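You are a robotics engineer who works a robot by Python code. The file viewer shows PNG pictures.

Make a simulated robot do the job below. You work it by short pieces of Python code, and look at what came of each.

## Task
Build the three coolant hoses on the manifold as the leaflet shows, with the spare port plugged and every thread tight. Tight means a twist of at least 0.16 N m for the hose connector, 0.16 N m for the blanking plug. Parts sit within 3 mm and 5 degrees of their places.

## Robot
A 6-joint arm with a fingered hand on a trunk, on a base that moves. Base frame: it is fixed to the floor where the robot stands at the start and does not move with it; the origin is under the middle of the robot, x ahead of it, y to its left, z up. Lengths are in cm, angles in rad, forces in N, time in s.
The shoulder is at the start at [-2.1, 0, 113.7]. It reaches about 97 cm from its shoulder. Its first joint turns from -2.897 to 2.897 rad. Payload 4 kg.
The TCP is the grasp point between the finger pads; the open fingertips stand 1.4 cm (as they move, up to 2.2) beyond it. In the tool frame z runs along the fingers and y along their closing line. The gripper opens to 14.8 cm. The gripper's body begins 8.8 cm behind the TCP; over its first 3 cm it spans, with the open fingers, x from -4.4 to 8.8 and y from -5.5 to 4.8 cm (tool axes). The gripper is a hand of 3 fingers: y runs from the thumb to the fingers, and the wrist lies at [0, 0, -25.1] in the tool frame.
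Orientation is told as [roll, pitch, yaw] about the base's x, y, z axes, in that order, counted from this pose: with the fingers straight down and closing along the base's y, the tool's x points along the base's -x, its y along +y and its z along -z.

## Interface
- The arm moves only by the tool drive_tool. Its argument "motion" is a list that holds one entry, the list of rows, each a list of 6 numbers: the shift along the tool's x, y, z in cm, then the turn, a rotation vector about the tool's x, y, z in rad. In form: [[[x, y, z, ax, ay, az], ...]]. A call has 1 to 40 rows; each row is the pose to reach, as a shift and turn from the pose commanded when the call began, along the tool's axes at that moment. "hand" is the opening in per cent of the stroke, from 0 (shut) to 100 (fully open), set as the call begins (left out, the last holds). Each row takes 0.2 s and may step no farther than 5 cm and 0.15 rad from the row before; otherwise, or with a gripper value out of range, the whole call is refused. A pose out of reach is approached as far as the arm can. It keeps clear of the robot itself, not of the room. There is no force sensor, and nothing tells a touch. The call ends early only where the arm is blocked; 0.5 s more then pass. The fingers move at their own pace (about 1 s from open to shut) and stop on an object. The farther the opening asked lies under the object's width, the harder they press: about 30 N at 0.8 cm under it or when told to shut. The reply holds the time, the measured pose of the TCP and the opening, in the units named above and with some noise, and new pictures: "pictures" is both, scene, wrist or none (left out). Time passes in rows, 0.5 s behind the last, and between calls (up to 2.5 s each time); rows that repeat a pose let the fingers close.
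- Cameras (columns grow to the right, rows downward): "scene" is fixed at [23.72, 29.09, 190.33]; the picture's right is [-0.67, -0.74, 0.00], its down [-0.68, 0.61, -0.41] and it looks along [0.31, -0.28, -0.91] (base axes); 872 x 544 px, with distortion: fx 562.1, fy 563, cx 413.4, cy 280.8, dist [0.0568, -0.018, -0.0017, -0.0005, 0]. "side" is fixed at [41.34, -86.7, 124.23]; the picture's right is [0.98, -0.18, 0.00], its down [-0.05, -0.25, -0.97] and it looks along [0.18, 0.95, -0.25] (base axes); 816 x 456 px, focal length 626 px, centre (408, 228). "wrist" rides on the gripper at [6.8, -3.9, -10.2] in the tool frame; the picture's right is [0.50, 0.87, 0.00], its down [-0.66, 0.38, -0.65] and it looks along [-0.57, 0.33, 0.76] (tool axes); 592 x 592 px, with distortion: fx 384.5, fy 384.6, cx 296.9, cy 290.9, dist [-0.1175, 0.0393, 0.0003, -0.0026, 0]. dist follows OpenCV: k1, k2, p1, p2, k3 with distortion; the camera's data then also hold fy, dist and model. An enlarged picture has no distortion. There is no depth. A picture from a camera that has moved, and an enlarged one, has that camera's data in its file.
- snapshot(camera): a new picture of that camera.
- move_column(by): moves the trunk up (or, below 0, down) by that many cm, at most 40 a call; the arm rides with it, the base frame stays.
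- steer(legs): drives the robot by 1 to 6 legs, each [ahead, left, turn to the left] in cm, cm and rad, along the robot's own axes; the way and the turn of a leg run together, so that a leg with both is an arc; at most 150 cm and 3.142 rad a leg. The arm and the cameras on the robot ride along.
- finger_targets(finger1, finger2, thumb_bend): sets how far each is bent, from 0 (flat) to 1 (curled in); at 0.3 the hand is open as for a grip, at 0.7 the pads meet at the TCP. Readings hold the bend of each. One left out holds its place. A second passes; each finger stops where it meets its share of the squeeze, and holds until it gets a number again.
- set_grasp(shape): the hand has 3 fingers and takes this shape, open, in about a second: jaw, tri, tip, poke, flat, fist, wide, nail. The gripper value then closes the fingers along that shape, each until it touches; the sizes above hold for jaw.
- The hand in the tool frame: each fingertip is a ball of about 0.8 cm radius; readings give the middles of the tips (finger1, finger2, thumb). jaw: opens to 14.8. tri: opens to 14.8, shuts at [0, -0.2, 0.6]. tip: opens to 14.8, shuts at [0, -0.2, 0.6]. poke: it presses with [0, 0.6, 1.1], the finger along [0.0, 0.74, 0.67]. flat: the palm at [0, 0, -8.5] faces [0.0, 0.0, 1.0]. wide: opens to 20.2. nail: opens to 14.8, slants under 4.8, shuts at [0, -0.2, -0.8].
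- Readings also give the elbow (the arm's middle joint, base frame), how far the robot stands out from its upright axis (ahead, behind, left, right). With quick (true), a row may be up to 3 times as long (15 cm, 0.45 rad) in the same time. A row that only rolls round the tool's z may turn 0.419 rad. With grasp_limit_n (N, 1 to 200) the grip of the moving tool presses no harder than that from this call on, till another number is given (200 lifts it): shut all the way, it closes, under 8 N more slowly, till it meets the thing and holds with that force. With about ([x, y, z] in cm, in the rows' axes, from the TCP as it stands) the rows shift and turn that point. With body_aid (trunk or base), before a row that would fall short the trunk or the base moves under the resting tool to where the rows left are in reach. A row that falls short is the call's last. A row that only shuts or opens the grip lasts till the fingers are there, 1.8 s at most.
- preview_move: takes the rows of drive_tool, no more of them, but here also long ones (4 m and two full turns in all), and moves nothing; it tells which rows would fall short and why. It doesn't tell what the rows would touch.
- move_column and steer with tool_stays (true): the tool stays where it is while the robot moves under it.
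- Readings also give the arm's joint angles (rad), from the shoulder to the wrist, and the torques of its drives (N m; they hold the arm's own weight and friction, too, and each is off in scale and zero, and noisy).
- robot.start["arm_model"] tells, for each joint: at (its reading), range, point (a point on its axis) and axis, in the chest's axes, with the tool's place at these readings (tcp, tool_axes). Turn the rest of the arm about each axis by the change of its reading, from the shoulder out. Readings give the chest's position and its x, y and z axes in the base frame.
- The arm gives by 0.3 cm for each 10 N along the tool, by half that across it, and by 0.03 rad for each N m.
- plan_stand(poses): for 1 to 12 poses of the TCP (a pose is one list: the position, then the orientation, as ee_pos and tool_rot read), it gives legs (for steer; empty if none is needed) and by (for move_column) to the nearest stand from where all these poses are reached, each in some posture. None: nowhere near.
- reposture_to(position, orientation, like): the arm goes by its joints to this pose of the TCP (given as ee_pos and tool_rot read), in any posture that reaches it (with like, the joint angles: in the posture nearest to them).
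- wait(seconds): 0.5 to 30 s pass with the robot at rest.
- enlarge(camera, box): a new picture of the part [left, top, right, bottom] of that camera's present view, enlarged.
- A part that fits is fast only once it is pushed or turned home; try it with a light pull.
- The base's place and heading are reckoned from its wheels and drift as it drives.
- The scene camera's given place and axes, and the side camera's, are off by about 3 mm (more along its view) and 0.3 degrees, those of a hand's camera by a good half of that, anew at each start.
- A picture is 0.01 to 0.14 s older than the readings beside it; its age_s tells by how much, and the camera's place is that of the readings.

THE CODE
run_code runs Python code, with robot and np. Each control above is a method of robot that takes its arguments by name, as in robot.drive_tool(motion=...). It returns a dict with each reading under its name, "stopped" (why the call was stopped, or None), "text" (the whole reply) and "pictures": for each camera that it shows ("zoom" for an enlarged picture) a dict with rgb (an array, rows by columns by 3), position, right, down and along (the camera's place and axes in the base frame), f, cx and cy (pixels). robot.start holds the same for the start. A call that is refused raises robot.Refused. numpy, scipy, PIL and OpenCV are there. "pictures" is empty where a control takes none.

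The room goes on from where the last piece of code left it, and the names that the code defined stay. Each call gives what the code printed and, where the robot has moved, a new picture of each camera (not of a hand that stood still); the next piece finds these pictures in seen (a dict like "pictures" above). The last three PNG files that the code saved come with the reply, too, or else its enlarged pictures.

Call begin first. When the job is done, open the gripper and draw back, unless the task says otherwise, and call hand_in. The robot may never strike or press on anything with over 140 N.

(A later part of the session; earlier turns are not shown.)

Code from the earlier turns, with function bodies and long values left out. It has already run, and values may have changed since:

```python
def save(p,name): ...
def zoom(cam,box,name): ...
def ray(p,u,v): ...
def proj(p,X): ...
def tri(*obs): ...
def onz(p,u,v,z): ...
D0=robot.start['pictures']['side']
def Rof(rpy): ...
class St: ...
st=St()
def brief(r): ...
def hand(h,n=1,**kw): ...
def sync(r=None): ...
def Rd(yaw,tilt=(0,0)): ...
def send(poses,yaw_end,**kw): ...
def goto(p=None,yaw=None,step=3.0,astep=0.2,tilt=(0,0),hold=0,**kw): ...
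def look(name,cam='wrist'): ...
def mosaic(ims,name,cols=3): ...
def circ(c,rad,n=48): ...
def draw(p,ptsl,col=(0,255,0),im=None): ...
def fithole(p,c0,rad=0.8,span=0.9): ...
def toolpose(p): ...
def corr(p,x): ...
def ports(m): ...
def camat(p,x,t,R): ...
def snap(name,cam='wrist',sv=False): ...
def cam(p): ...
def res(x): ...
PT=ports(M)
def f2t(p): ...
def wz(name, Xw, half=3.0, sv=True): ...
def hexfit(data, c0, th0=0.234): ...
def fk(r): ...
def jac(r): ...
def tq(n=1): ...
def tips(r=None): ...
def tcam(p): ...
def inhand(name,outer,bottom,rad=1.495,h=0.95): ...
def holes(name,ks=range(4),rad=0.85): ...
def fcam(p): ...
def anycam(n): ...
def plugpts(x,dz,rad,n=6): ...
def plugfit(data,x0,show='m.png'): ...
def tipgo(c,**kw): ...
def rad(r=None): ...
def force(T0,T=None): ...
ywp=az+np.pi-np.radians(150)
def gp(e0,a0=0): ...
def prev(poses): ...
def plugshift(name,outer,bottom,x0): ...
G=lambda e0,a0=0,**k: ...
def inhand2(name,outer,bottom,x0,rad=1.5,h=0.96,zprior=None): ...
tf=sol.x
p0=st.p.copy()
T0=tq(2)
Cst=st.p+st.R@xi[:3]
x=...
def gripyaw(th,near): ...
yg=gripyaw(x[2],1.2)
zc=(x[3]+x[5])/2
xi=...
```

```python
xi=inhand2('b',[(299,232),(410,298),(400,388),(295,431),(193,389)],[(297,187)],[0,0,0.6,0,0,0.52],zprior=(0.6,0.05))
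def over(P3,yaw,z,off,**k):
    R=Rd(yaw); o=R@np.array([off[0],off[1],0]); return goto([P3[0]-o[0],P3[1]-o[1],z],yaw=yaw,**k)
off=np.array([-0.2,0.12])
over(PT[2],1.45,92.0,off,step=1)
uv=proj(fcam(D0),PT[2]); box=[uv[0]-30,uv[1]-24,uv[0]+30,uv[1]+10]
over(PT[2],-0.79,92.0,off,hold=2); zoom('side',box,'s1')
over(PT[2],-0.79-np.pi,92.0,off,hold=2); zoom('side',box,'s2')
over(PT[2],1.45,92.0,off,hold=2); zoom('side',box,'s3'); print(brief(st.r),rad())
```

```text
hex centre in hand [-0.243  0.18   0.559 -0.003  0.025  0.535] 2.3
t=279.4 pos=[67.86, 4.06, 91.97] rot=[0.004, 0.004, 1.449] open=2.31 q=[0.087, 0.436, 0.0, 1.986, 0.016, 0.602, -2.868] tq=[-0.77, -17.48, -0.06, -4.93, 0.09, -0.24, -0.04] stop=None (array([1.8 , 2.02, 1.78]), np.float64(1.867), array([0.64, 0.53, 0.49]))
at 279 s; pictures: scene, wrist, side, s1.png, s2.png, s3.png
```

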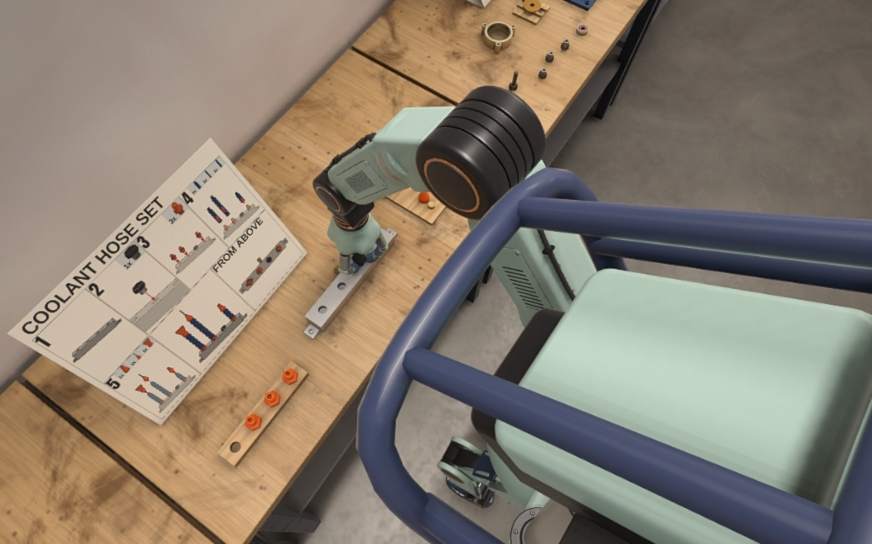

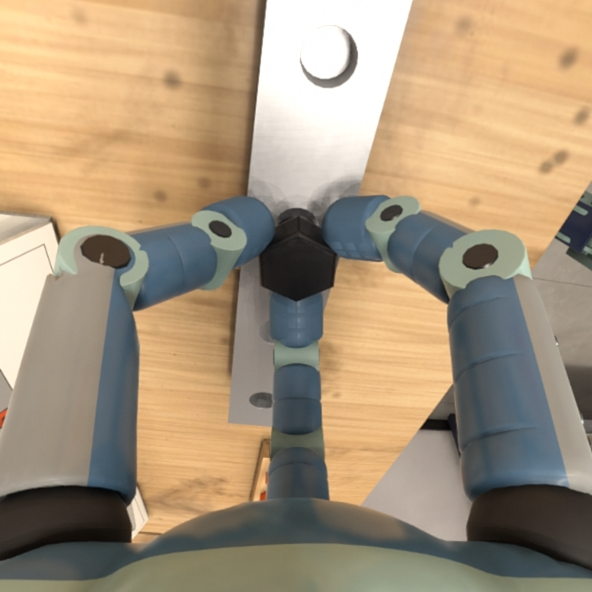

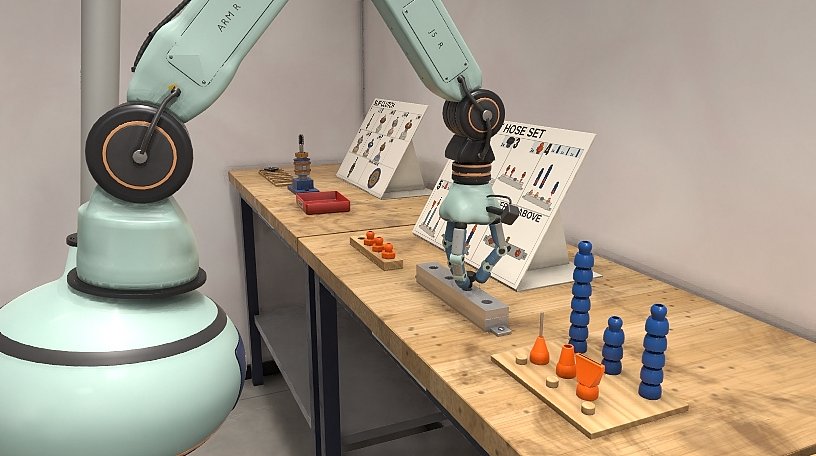

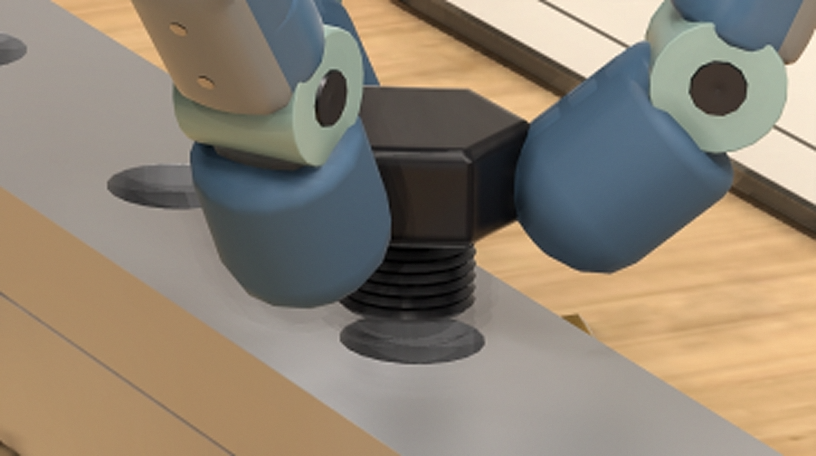

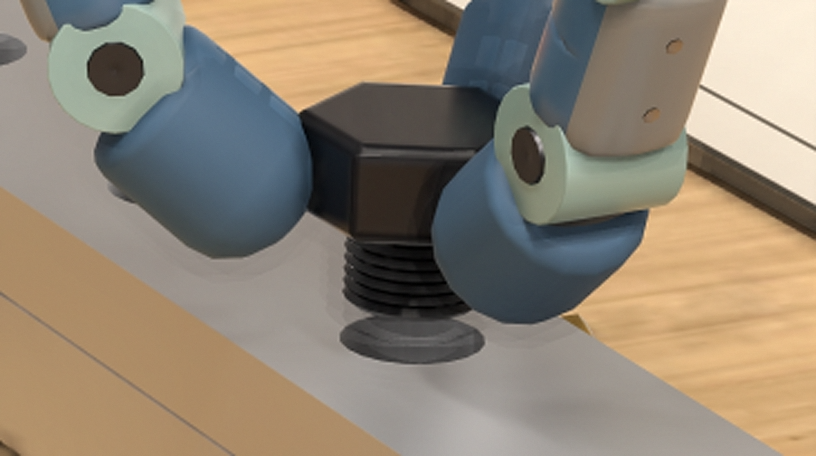

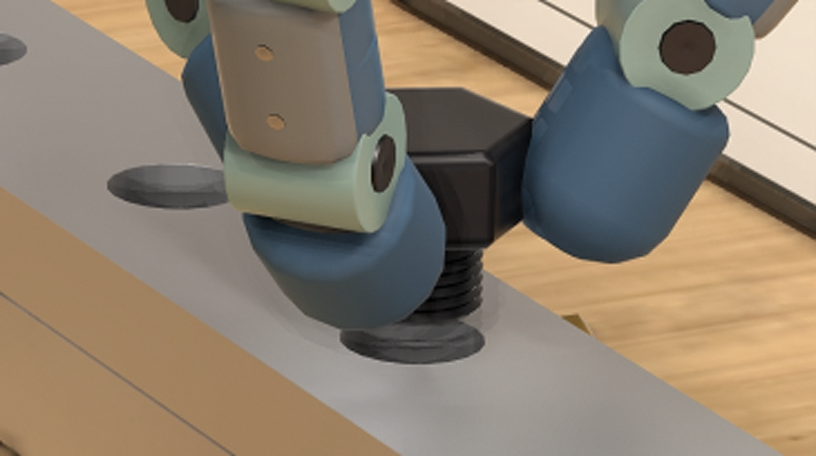

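```python
off=np.array([-0.22,0.13]); PP=PT[2]+[-0.03,0,0]
over(PP,1.45,91.8,off); T0=tq(2)
for z in np.arange(91.65,90.3,-0.1):
    over(PP,1.45,z,off); F=force(T0); print(round(z,2),st.r['ee_pos'],F.round(1),rad())
    if F[2]>3: break
zoom('side',box,'s1'); wz('b',st.p-[0,0,.5],3.5)
```

```text
91.65 [67.73, 3.96, 91.69] [ 0.   0.1 -0. ] (array([1.8 , 2.02, 1.79]), np.float64(1.871), array([0.64, 0.53, 0.61]))
91.55 [67.92, 3.91, 91.6] [ 0.   0.2 -0.3] (array([1.8 , 2.02, 1.79]), np.float64(1.871), array([0.64, 0.53, 0.61]))
91.45 [67.91, 3.9, 91.61] [ 0.1  0.1 -0.5] (array([1.8 , 2.02, 1.79]), np.float64(1.871), array([0.64, 0.53, 0.61]))
91.35 [67.76, 4.05, 91.41] [ 0.   0.1 -0. ] (array([1.8 , 2.02, 1.79]), np.float64(1.871), array([0.64, 0.53, 0.61]))
91.25 [67.74, 3.98, 91.35] [ 1.1  0.1 -0.7] (array([1.8 , 2.02, 1.79]), np.float64(1.871), array([0.64, 0.53, 0.61]))
91.15 [67.71, 3.83, 91.2] [0.8 1.3 0.6] (array([1.8 , 2.02, 1.79]), np.float64(1.871), array([0.64, 0.53, 0.61]))
91.05 [67.8, 3.97, 91.21] [0.2 0.1 0. ] (array([1.8 , 2.02, 1.79]), np.float64(1.871), array([0.64, 0.53, 0.61]))
90.95 [67.8, 3.95, 91.03] [ 0.  -0.  -0.2] (array([1.8 , 2.02, 1.79]), np.float64(1.871), array([0.64, 0.53, 0.61]))
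90.85 [67.84, 3.93, 91.02] [-1.5  0.2 -1.4] (array([1.8 , 2.1 , 1.79]), np.float64(1.898), array([0.64, 0.49, 0.61]))
90.75 [67.7, 4.01, 90.85] [-1.2  0.5 -0.7] (array([1.8 , 2.1 , 1.79]), np.float64(1.898), array([0.64, 0.49, 0.61]))
90.65 [67.69, 4.01, 90.84] [-1.  -0.2  2.4] (array([1.8 , 2.07, 1.79]), np.float64(1.886), array([0.64, 0.48, 0.61]))
90.55 [67.69, 4.01, 90.8] [-0.7 -0.1  5.5] (array([1.75, 2.07, 1.81]), np.float64(1.876), array([0.48, 0.48, 0.5 ]))
at 286 s; pictures: scene, wrist, side, s1.png, b.png
```

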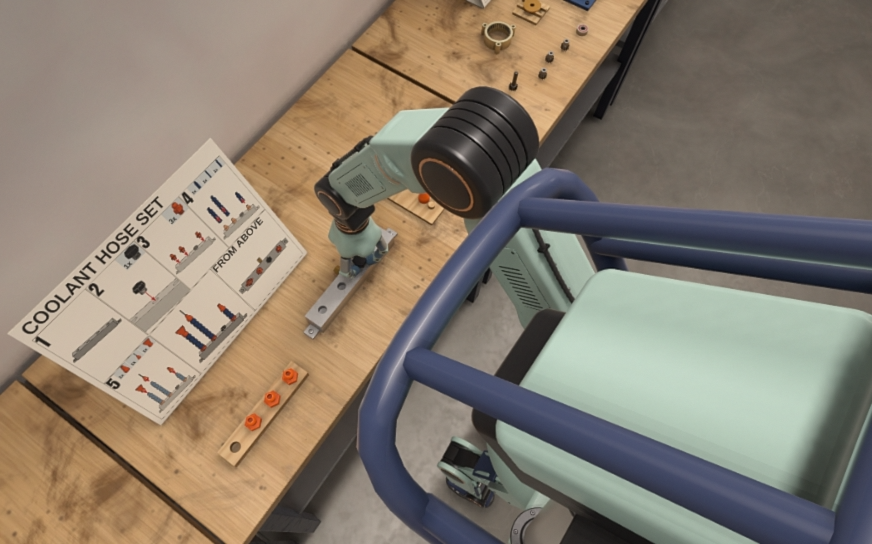

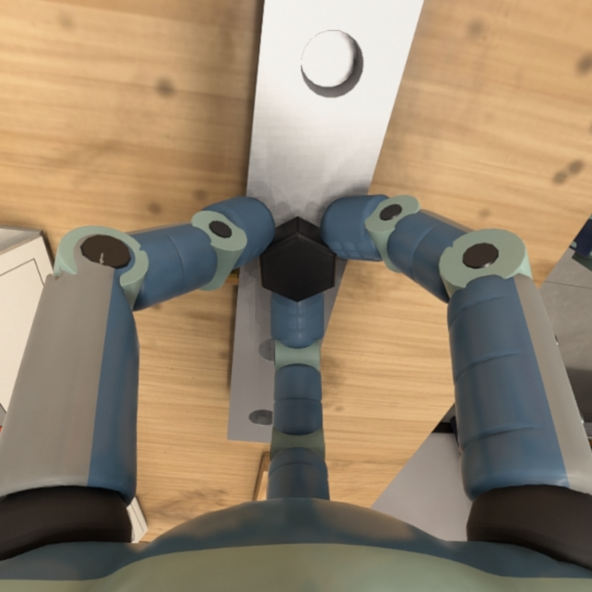

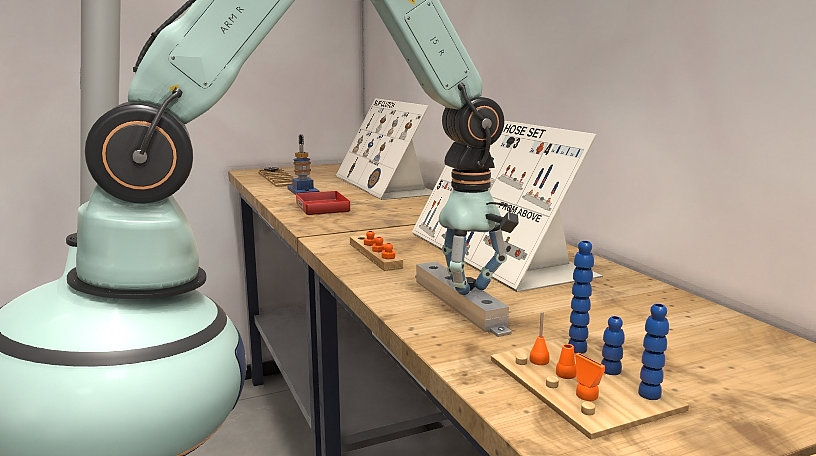

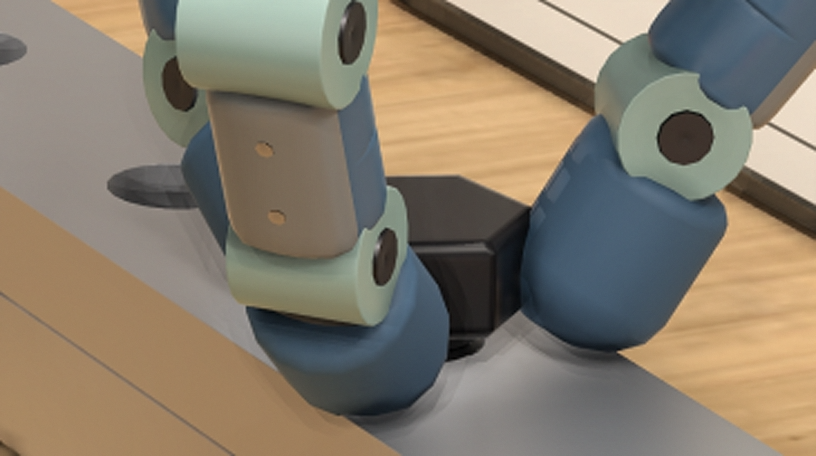

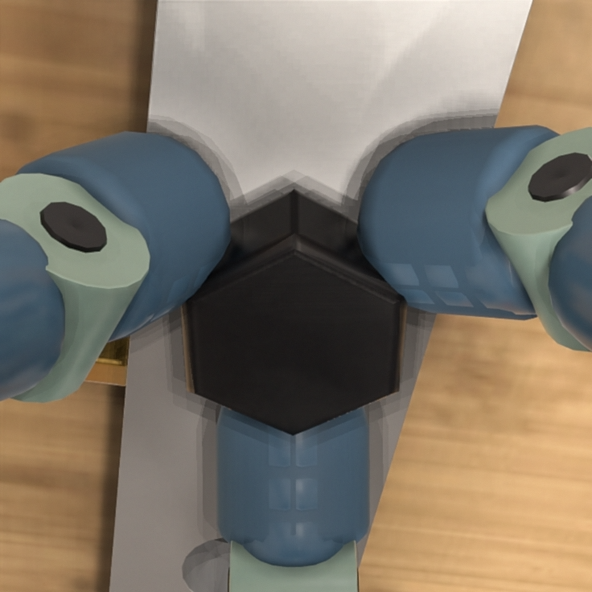

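```python
over(PP,1.45,90.75,off); hand(24,n=2); goto([PP[0],PP[1],92.5],step=0.6); goto(yaw=0.85,astep=0.3,hold=2)
zoom('side',box,'s1'); wz('a',PP+[0,0,1],3.5)
goto(yaw=-1.2,astep=0.3,hold=2); wz('d',PP+[0,0,1],3.5)
```

```text
at 292 s; pictures: scene, wrist, side, s1.png, a.png, d.png
```

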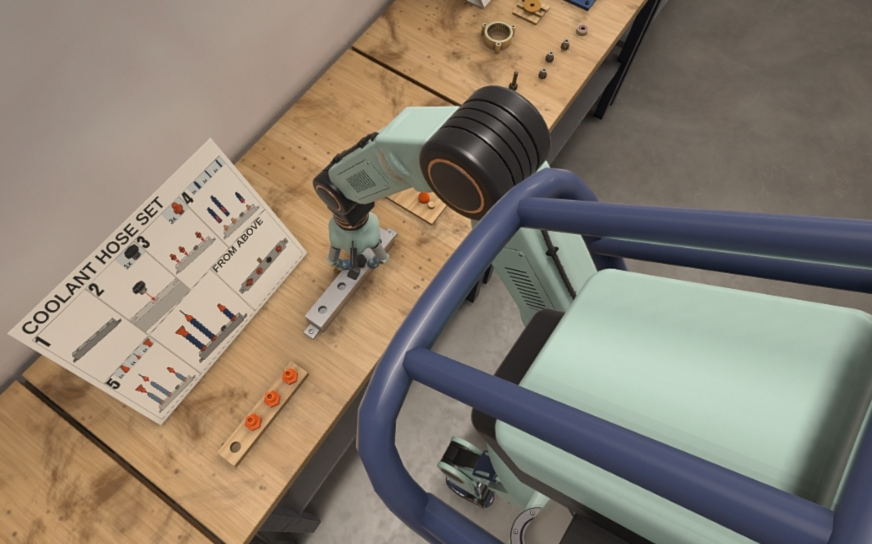

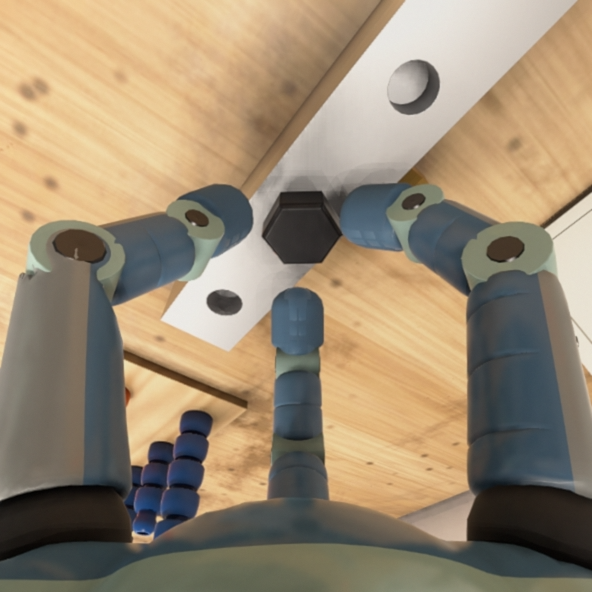

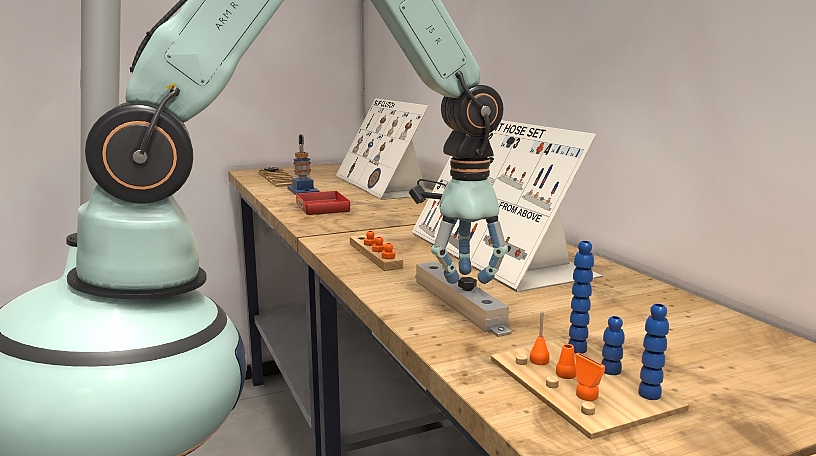

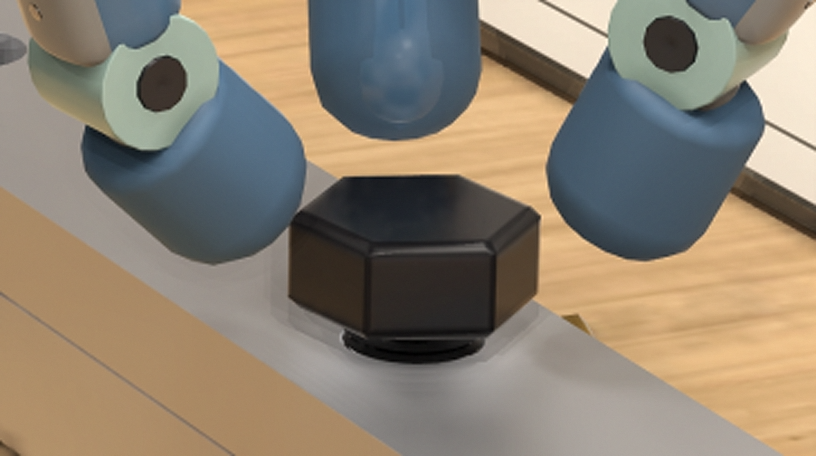

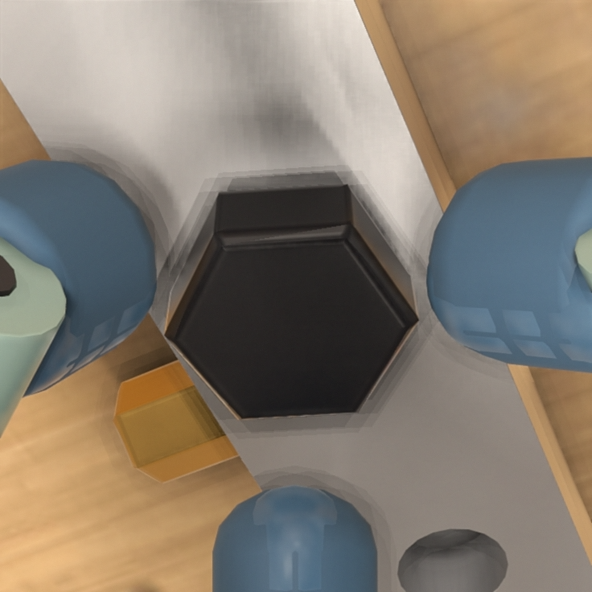

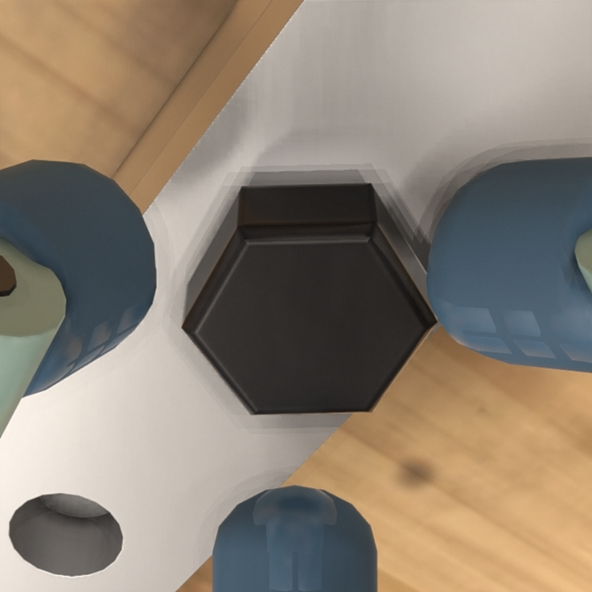

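```python
x=hexfit([('a','o',[(216,233),(351,224),(418,320),(356,412),(242,418),(166,337)]),('a','b',[(219,193),(348,185)]),('d','o',[(238,226),(375,223),(436,323),(370,411),(254,413),(182,327)]),('d','b',[(242,187),(372,184)])],[PP[0],PP[1],90.8],th0=-0.1)
SC=x[:2].copy(); yg=gripyaw(x[2],1.2); print(yg)
goto([*SC,92.5],yaw=yg); goto([*SC,91.5],step=0.5); goto([*SC,91.05],step=0.25); T0=tq(3); print(T0)
hand(0,grasp_limit_n=12); hand(0,n=3); print(st.r['opening'],rad(),force(T0).round(1))
goto([*SC,90.95]); print(force(T0).round(1))
y0=st.yaw
for i in range(1,11):
    goto([*SC,90.95-0.012*i],yaw=y0-i*np.pi/6,astep=0.14); T=tq(); print(i,st.r['ee_pos'],st.r['opening'],'F',force(T0,T).round(1),'t7',T[6],st.r['joint angles'][6],rad()[0])
    if abs(T[6]-T0[6])>0.2: break
zoom('side',box,'s1'); wz('b',st.p-[0,0,.5],3.5)
```

```text
['b', 'o'] [67.794  4.352 -0.136 89.818  1.507 90.746  1.493] 2.4
1.4348616063687951
[ -0.86       -17.65        -0.21666667  -4.93333333   0.05
  -0.23        -0.07      ]
2.14 (array([1.8 , 1.91, 1.7 ]), np.float64(1.803), array([0.52, 0.45, 0.6 ])) [ 0.5 -0.1 -1.5]
[ 2.2 -1.5  0.9]
1 [67.83, 4.07, 90.97] 2.17 F [ 1.  -1.5  0.7] t7 -0.03 -2.33 [1.9  1.85 1.7 ]
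2 [67.77, 4.11, 91.05] 2.18 F [-0.8 -2.5  0.4] t7 -0.05 -1.799 [1.8  1.81 1.7 ]
3 [67.64, 4.11, 90.91] 2.22 F [ 0.4 -1.8  0.4] t7 -0.06 -1.267 [1.8  1.98 1.8 ]
4 [67.63, 4.14, 90.9] 2.22 F [-1.7 -2.2 -0.1] t7 -0.01 -0.757 [1.8  1.98 1.8 ]
5 [67.63, 4.2, 90.95] 2.23 F [-1.9 -2.7  1. ] t7 -0.04 -0.227 [1.8  1.98 1.8 ]
6 [67.64, 4.23, 90.93] 2.23 F [-1.7 -2.   0.6] t7 -0.01 0.297 [1.8  1.98 1.71]
7 [67.77, 4.17, 90.88] 2.33 F [-1.3  1.4  2.5] t7 -0.03 0.819 [1.8  1.98 1.71]
8 [67.8, 4.19, 90.89] 2.33 F [0.  0.1 0.7] t7 -0.05 1.335 [1.8  1.98 1.71]
9 [67.79, 4.18, 90.89] 2.23 F [ 1.8  2.1 -0.6] t7 -0.04 1.866 [1.99 1.84 1.71]
10 [67.9, 4.22, 90.95] 2.2 F [0.6 0.7 2.6] t7 -0.04 2.391 [1.85 1.92 1.71]
at 312 s; pictures: scene, wrist, side, s1.png, b.png
```

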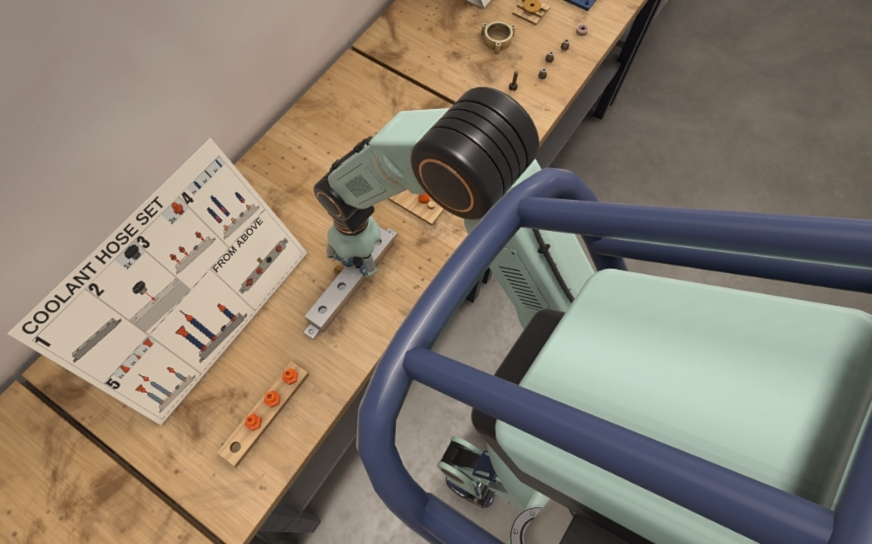

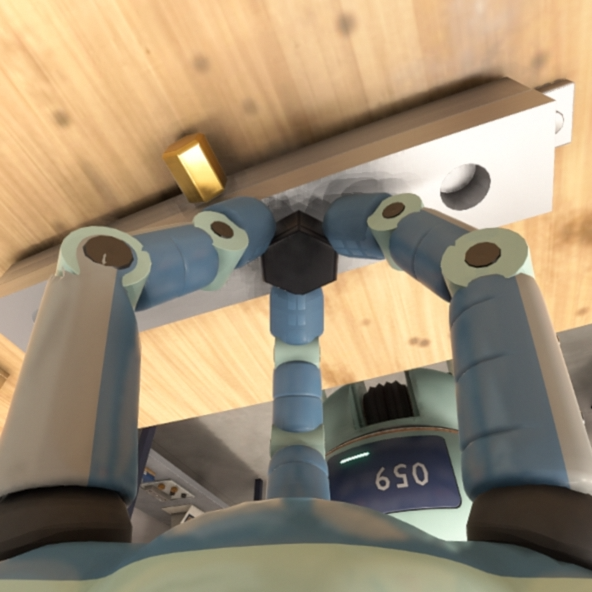

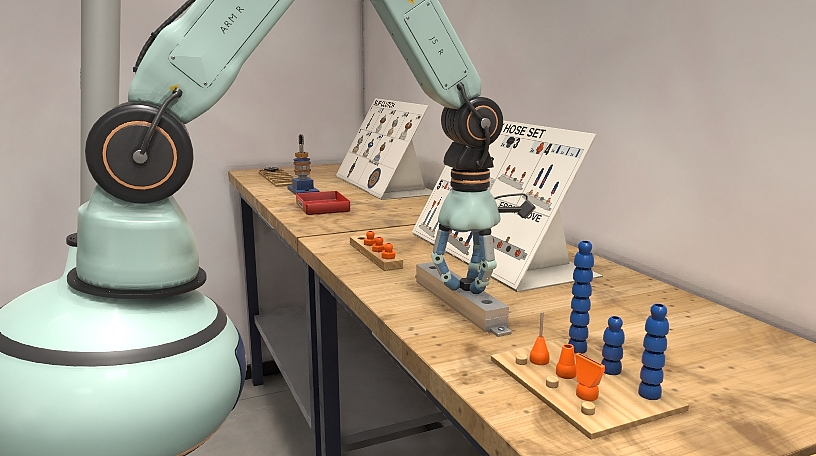

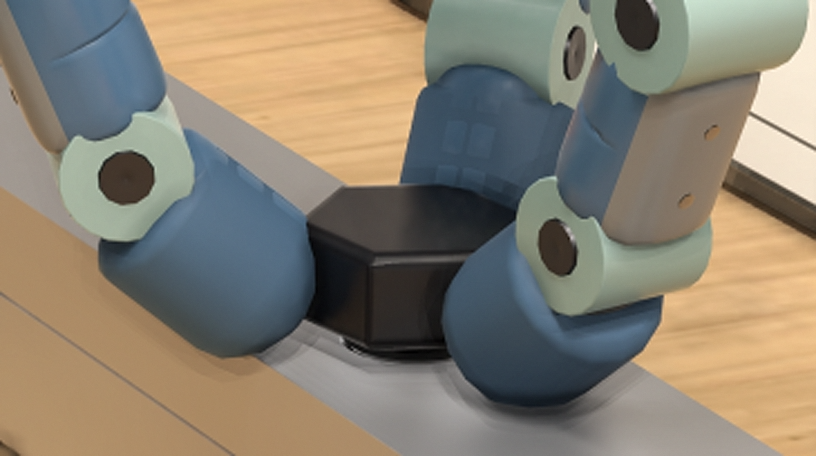

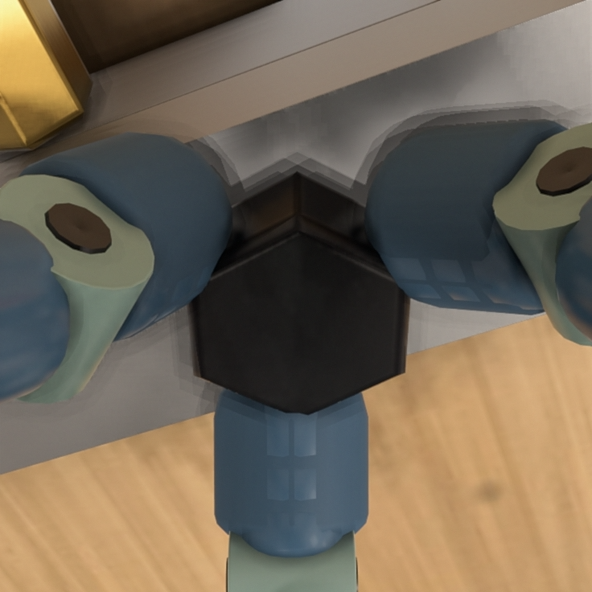

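```python
def stroke(c,z0,z1,nsteps=30,da=np.pi/18,lim=0.12,grip=12,back=True,verbose=False,ymax=1.56):
    if back:
        hand(25); goto([*c,z0+0.25]); y=st.yaw+np.pi/3*np.floor((ymax-st.yaw)/(np.pi/3)); goto(yaw=y,astep=0.4); goto([*c,z0+0.05]); 
        global T0; T0=tq(2)
        hand(0,grasp_limit_n=grip); hand(0,n=2)
    y0=st.yaw; out=[]
    for i in range(1,nsteps+1):
        goto([*c,z0+(z1-z0)*i/nsteps],yaw=y0-i*da,astep=0.14); T=tq(); out.append(T[6])
        if verbose or i%6==0: print(i,st.r['ee_pos'],st.r['opening'],'F',force(T0,T).round(1),'q7',st.r['joint angles'][6],rad()[0])
        if st.r['stopped'] or T[6]+0.04>lim or st.r['joint angles'][6]>2.8: break
    print('t7',out); return out
SC=np.array([67.77,4.30])
o=stroke(SC,90.92,90.82)
zoom('side',box,'s1'); wz('b',st.p-[0,0,.5],3.5)
```

```text
6 [67.74, 4.19, 90.94] 2.05 F [-0.3 -0.3 -3. ] q7 -1.798 [1.75 1.87 1.85]
12 [67.71, 4.24, 90.96] 2.03 F [ 2.8 -0.6 -6.8] q7 -0.754 [1.73 1.87 1.85]
18 [67.75, 4.11, 91.03] 2.0 F [ 1.8  2.2 -6. ] q7 0.293 [1.79 1.84 1.85]
24 [67.74, 4.1, 91.05] 1.93 F [ 1.4  2.2 -6.4] q7 1.33 [1.84 1.84 1.85]
30 [67.76, 4.15, 91.04] 1.96 F [ 1.1 -2.3 -6.7] q7 2.382 [1.84 1.86 1.74]
t7 [np.float64(-0.04), np.float64(-0.03), np.float64(-0.09), np.float64(-0.03), np.float64(-0.06), np.float64(-0.02), np.float64(-0.1), np.float64(-0.02), np.float64(-0.03), np.float64(-0.06), np.float64(-0.02), np.float64(-0.09), np.float64(-0.03), np.float64(-0.02), np.float64(-0.08), np.float64(-0.11), np.float64(-0.09), np.float64(-0.02), np.float64(-0.01), np.float64(-0.12), np.float64(0.0), np.float64(-0.04), np.float64(-0.07), np.float64(-0.02), np.float64(-0.03), np.float64(-0.01), np.float64(-0.04), np.float64(-0.02), np.float64(-0.08), np.float64(0.0)]
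at 345 s; pictures: scene, wrist, side, s1.png, b.png
```

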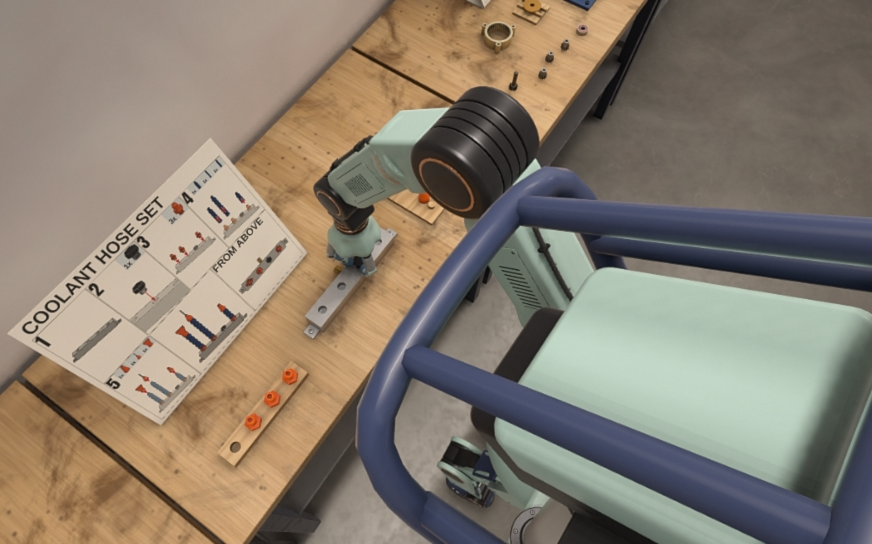

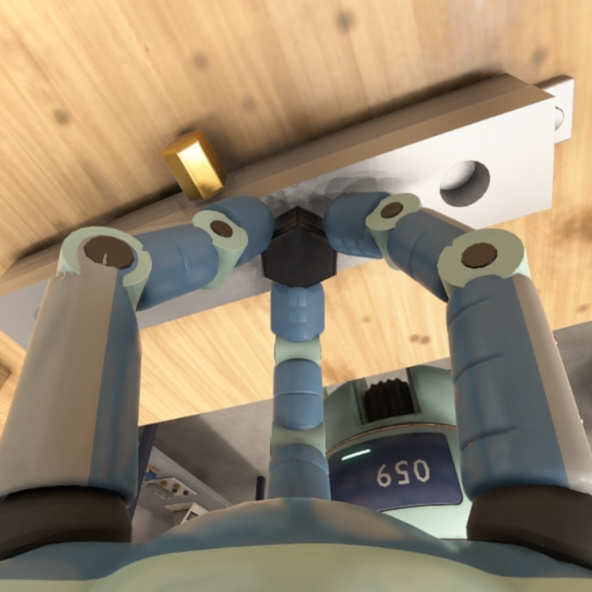

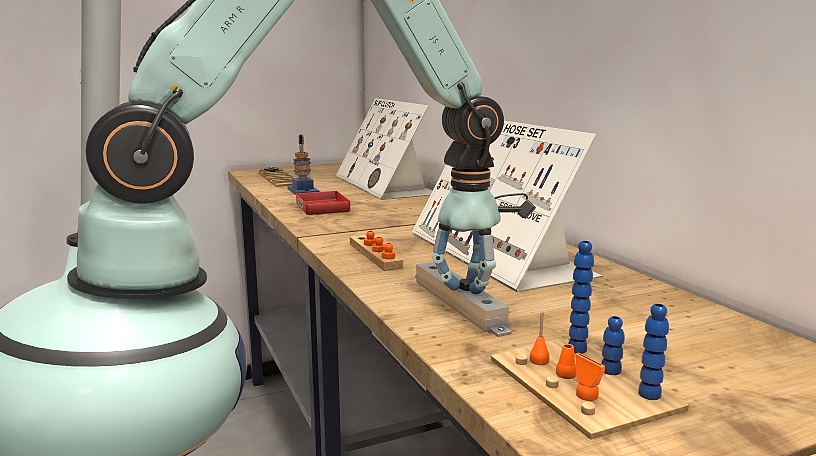

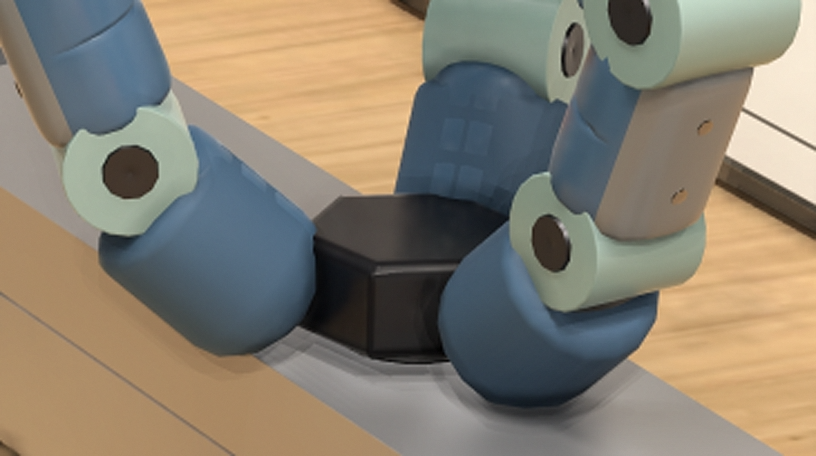

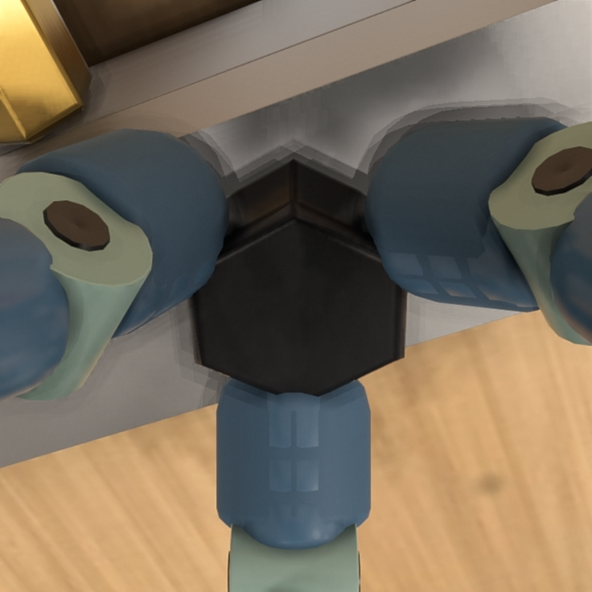

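```python
print(T0,tq(2))
for l in st.log[-36:-24]: print(l['time_s'],l['ee_pos'],l['opening'],l['joint torques'],l['joint angles'][6])
hand(25,n=2); print(brief(st.r),rad()); goto([*SC,91.5]); print(brief(st.r))
```

```text
[ -1.065 -17.655  -0.055  -4.715   0.025  -0.23   -0.045] [-2.2250e+00 -2.0395e+01 -1.3000e-01 -5.7500e+00  3.8500e-01 -1.5000e-02
 -1.0000e-02]
310.7 [67.79, 4.18, 90.89] 2.23 [0.0, -17.61, -0.13, -3.53, -0.18, 0.25, -0.04] 1.866
311.8 [67.9, 4.22, 90.95] 2.2 [-0.66, -16.11, -0.09, -4.42, -0.05, -0.01, -0.04] 2.391
313.7 [67.72, 4.21, 91.2] 3.63 [-0.98, -17.55, -0.13, -5.02, 0.12, -0.17, -0.04] 2.388
315.6 [67.88, 4.2, 91.29] 3.6 [-0.52, -18.09, 0.04, -4.65, 0.16, -0.21, -0.1] -0.232
317.6 [67.64, 4.15, 91.2] 3.6 [-0.62, -18.02, -0.15, -4.6, 0.11, -0.26, -0.09] -2.855
318.2 [67.65, 4.18, 91.03] 3.6 [-1.23, -17.55, -0.11, -4.61, -0.01, -0.27, -0.02] -2.852
321.1 [67.75, 4.21, 90.94] 2.05 [-1.86, -16.95, 0.03, -4.35, 0.23, 0.25, -0.04] -2.674
321.8 [67.73, 4.21, 90.93] 2.05 [-2.12, -17.35, -0.1, -3.81, 0.4, 0.23, -0.03] -2.496
322.9 [67.75, 4.19, 90.94] 2.05 [-0.87, -18.83, -0.03, -5.45, 0.08, -0.22, -0.09] -2.327
323.8 [67.75, 4.19, 90.95] 2.05 [-1.36, -19.1, -0.18, -6.1, 0.07, -0.33, -0.03] -2.161
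324.5 [67.74, 4.19, 90.95] 2.05 [-0.5, -18.75, -0.06, -5.75, 0.08, -0.29, -0.06] -1.97
325.3 [67.74, 4.19, 90.94] 2.05 [-0.87, -18.86, -0.1, -6.07, 0.14, -0.25, -0.02] -1.798
t=347.3 pos=[67.74, 4.21, 90.93] rot=[0.0, 0.0, 2.483] open=3.71 q=[0.084, 0.457, 0.0, 1.991, 0.021, 0.574, 2.379] tq=[-0.85, -17.79, -0.16, -4.75, 0.03, -0.28, -0.04] stop=None (array([2.63, 2.67, 2.73]), np.float64(2.679), array([0.56, 0.62, 0.62]))
t=347.7 pos=[67.79, 4.15, 91.69] rot=[-0.001, 0.0, 2.483] open=3.71 q=[0.084, 0.443, 0.0, 1.99, 0.021, 0.588, 2.381] tq=[-0.84, -16.79, -0.09, -5.18, 0.08, -0.12, -0.05] stop=None
at 348 s; pictures: scene, wrist, side
```

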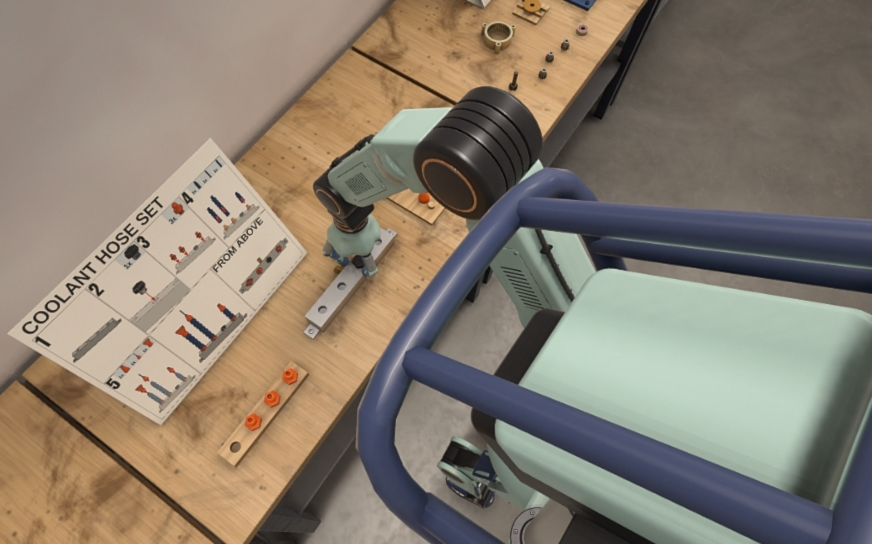

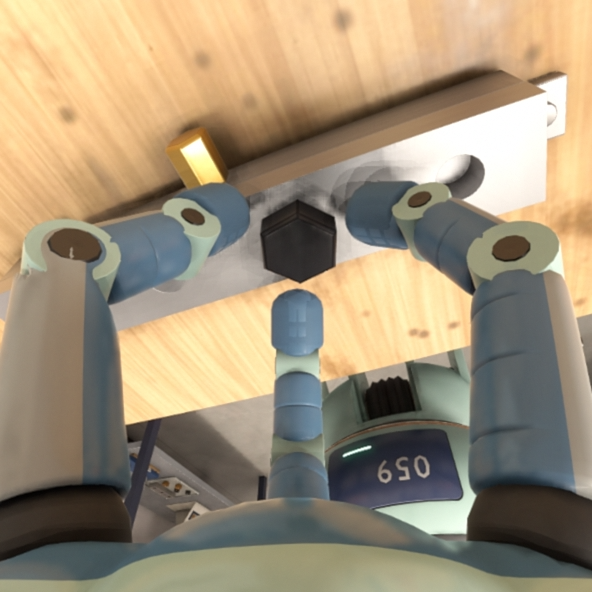

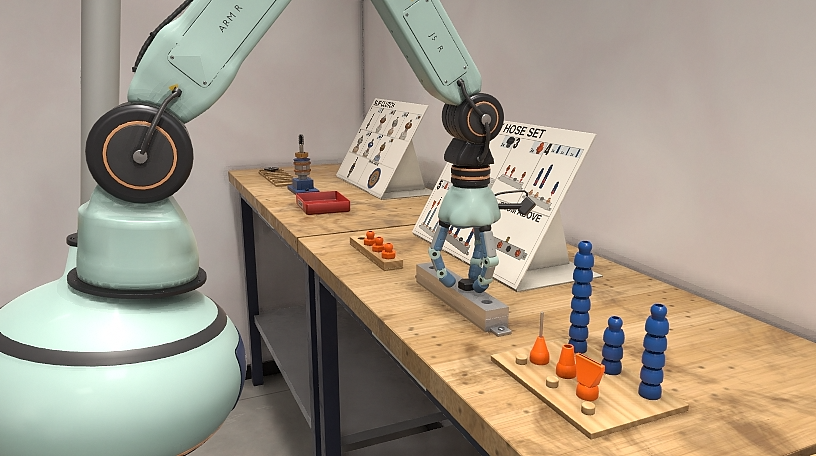

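```python
def stroke(c,z0,z1,nsteps=30,da=np.pi/18,lim=0.12,grip=12,back=True,verbose=False,ymax=1.56):
    global T0
    if back:
        hand(25); goto([*c,z0+0.25]); y=st.yaw+np.pi/3*np.floor((ymax-st.yaw)/(np.pi/3)); goto(yaw=y,astep=0.4); goto([*c,z0+0.02]); 
        T0=tq(2)
        hand(0,grasp_limit_n=grip); hand(0,n=2)
    y0=st.yaw; out=[]
    for i in range(1,nsteps+1):
        goto([*c,z0+(z1-z0)*i/nsteps],yaw=y0-i*da,astep=0.14); T=tq(); out.append(float(T[6]))
        if verbose or i%6==0: print(i,st.r['ee_pos'],st.r['opening'],'F',force(T0,T).round(1),'q7',st.r['joint angles'][6],rad()[0],'t7',T[6])
        if st.r['stopped'] or T[6]+0.05>lim or st.r['joint angles'][6]>2.8: break
    print('t7',out); return out
o=stroke(SC,90.8,90.72)
print(tq(3),st.r['fingertips'])
zoom('side',box,'s1'); wz('b',st.p-[0,0,.5],3.5)
```

```text
6 [67.7, 4.13, 91.03] 2.14 F [ 1.4 -0.3  0.7] q7 -1.803 [1.93 1.93 1.8 ] t7 -0.09
12 [67.62, 4.12, 90.9] 2.1 F [-1.5 -2.7  2.7] q7 -0.749 [1.79 1.92 1.8 ] t7 -0.04
18 [67.64, 4.27, 90.8] 2.06 F [-0.2  0.3 -0.3] q7 0.286 [1.85 1.86 1.8 ] t7 -0.09
24 [67.79, 4.13, 90.9] 2.15 F [-2.1  2.3 -1.1] q7 1.33 [1.71 1.96 1.8 ] t7 -0.01
30 [67.76, 4.24, 90.91] 2.16 F [0.9 0.2 0.2] q7 2.382 [1.85 1.93 1.8 ] t7 -0.01
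t7 [-0.03, -0.09, -0.1, -0.02, -0.06, -0.09, -0.09, -0.02, -0.07, -0.07, -0.11, -0.04, -0.09, -0.08, -0.01, -0.08, 0.01, -0.09, -0.07, -0.06, 0.0, -0.06, -0.01, -0.01, -0.09, -0.05, -0.07, 0.0, -0.07, -0.01]
[ -0.86333333 -17.19666667  -0.08666667  -4.55333333   0.02666667
   0.          -0.04      ] [[1.65, 0.84, 0.63], [-1.73, 0.85, 0.45], [-0.1, -1.8, 0.6]]
at 382 s; pictures: scene, wrist, side, s1.png, b.png
```

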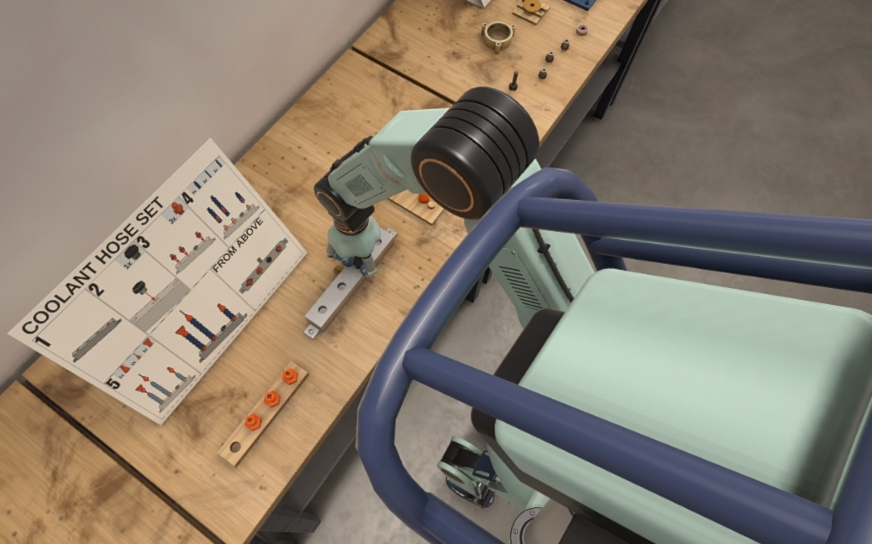

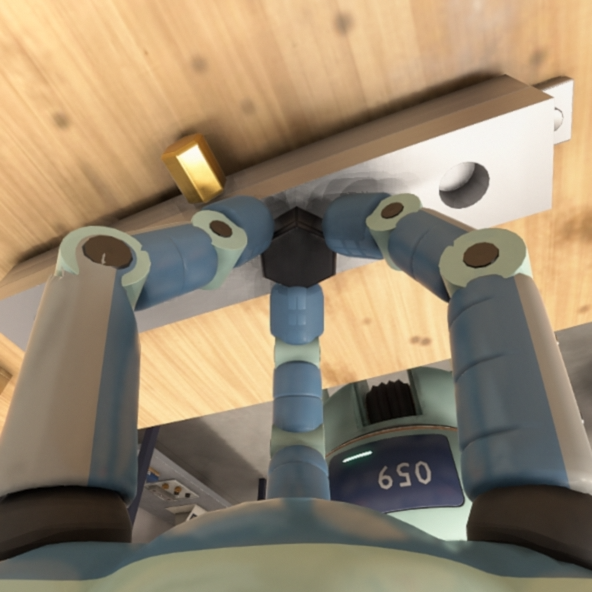

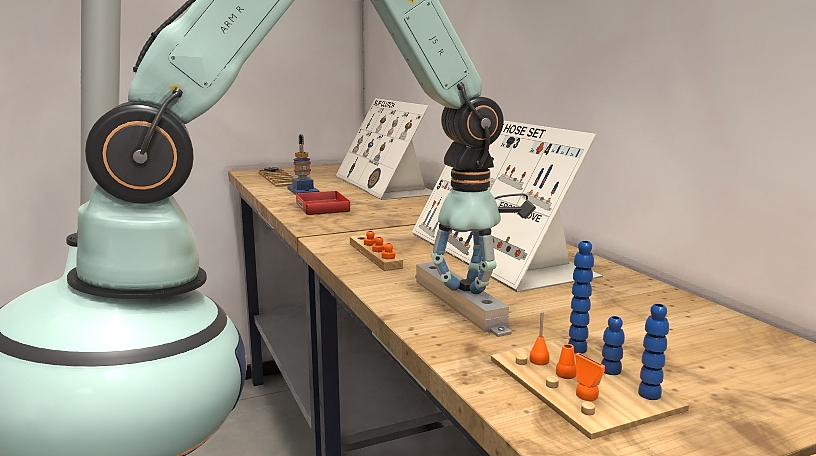

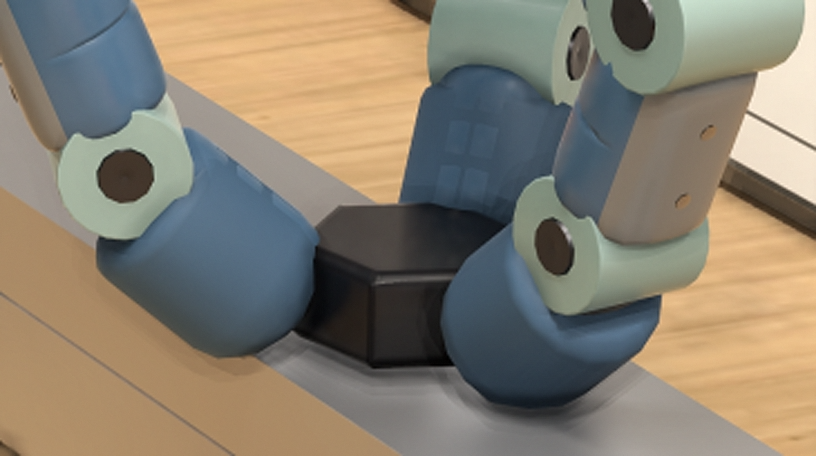

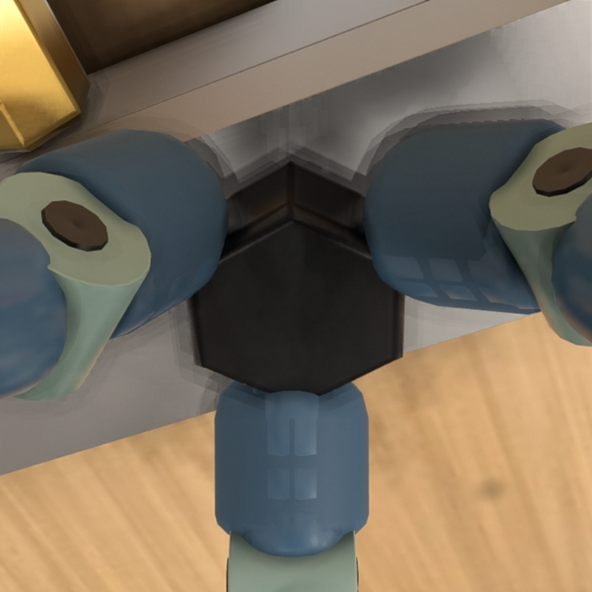

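```python
o=stroke(SC,90.75,90.68)
print(tq(3),st.r['fingertips'],st.yaw)
zoom('side',box,'s1'); wz('b',st.p-[0,0,.5],3.5)
```

```text
6 [67.57, 4.08, 91.09] 2.2 F [-1.1 -0.1 -7.1] q7 -1.805 [1.82 1.86 1.75] t7 -0.05
12 [67.58, 4.1, 91.08] 2.2 F [-0.4 -0.  -5.8] q7 -0.75 [1.74 1.86 1.75] t7 0.02
t7 [-0.06, -0.09, -0.09, 0.0, -0.04, -0.05, -0.02, -0.05, -0.03, 0.0, -0.02, 0.02, -0.03, -0.03, -0.06, -0.01, 0.09]
[ -1.98333333 -19.35666667  -0.13666667  -5.35333333   0.58333333
   0.03666667   0.09      ] [[1.54, 0.76, 0.53], [-1.58, 1.07, 0.5], [-0.07, -1.75, 0.59]] -1.5321981220215672
at 405 s; pictures: scene, wrist, side, s1.png, b.png
```

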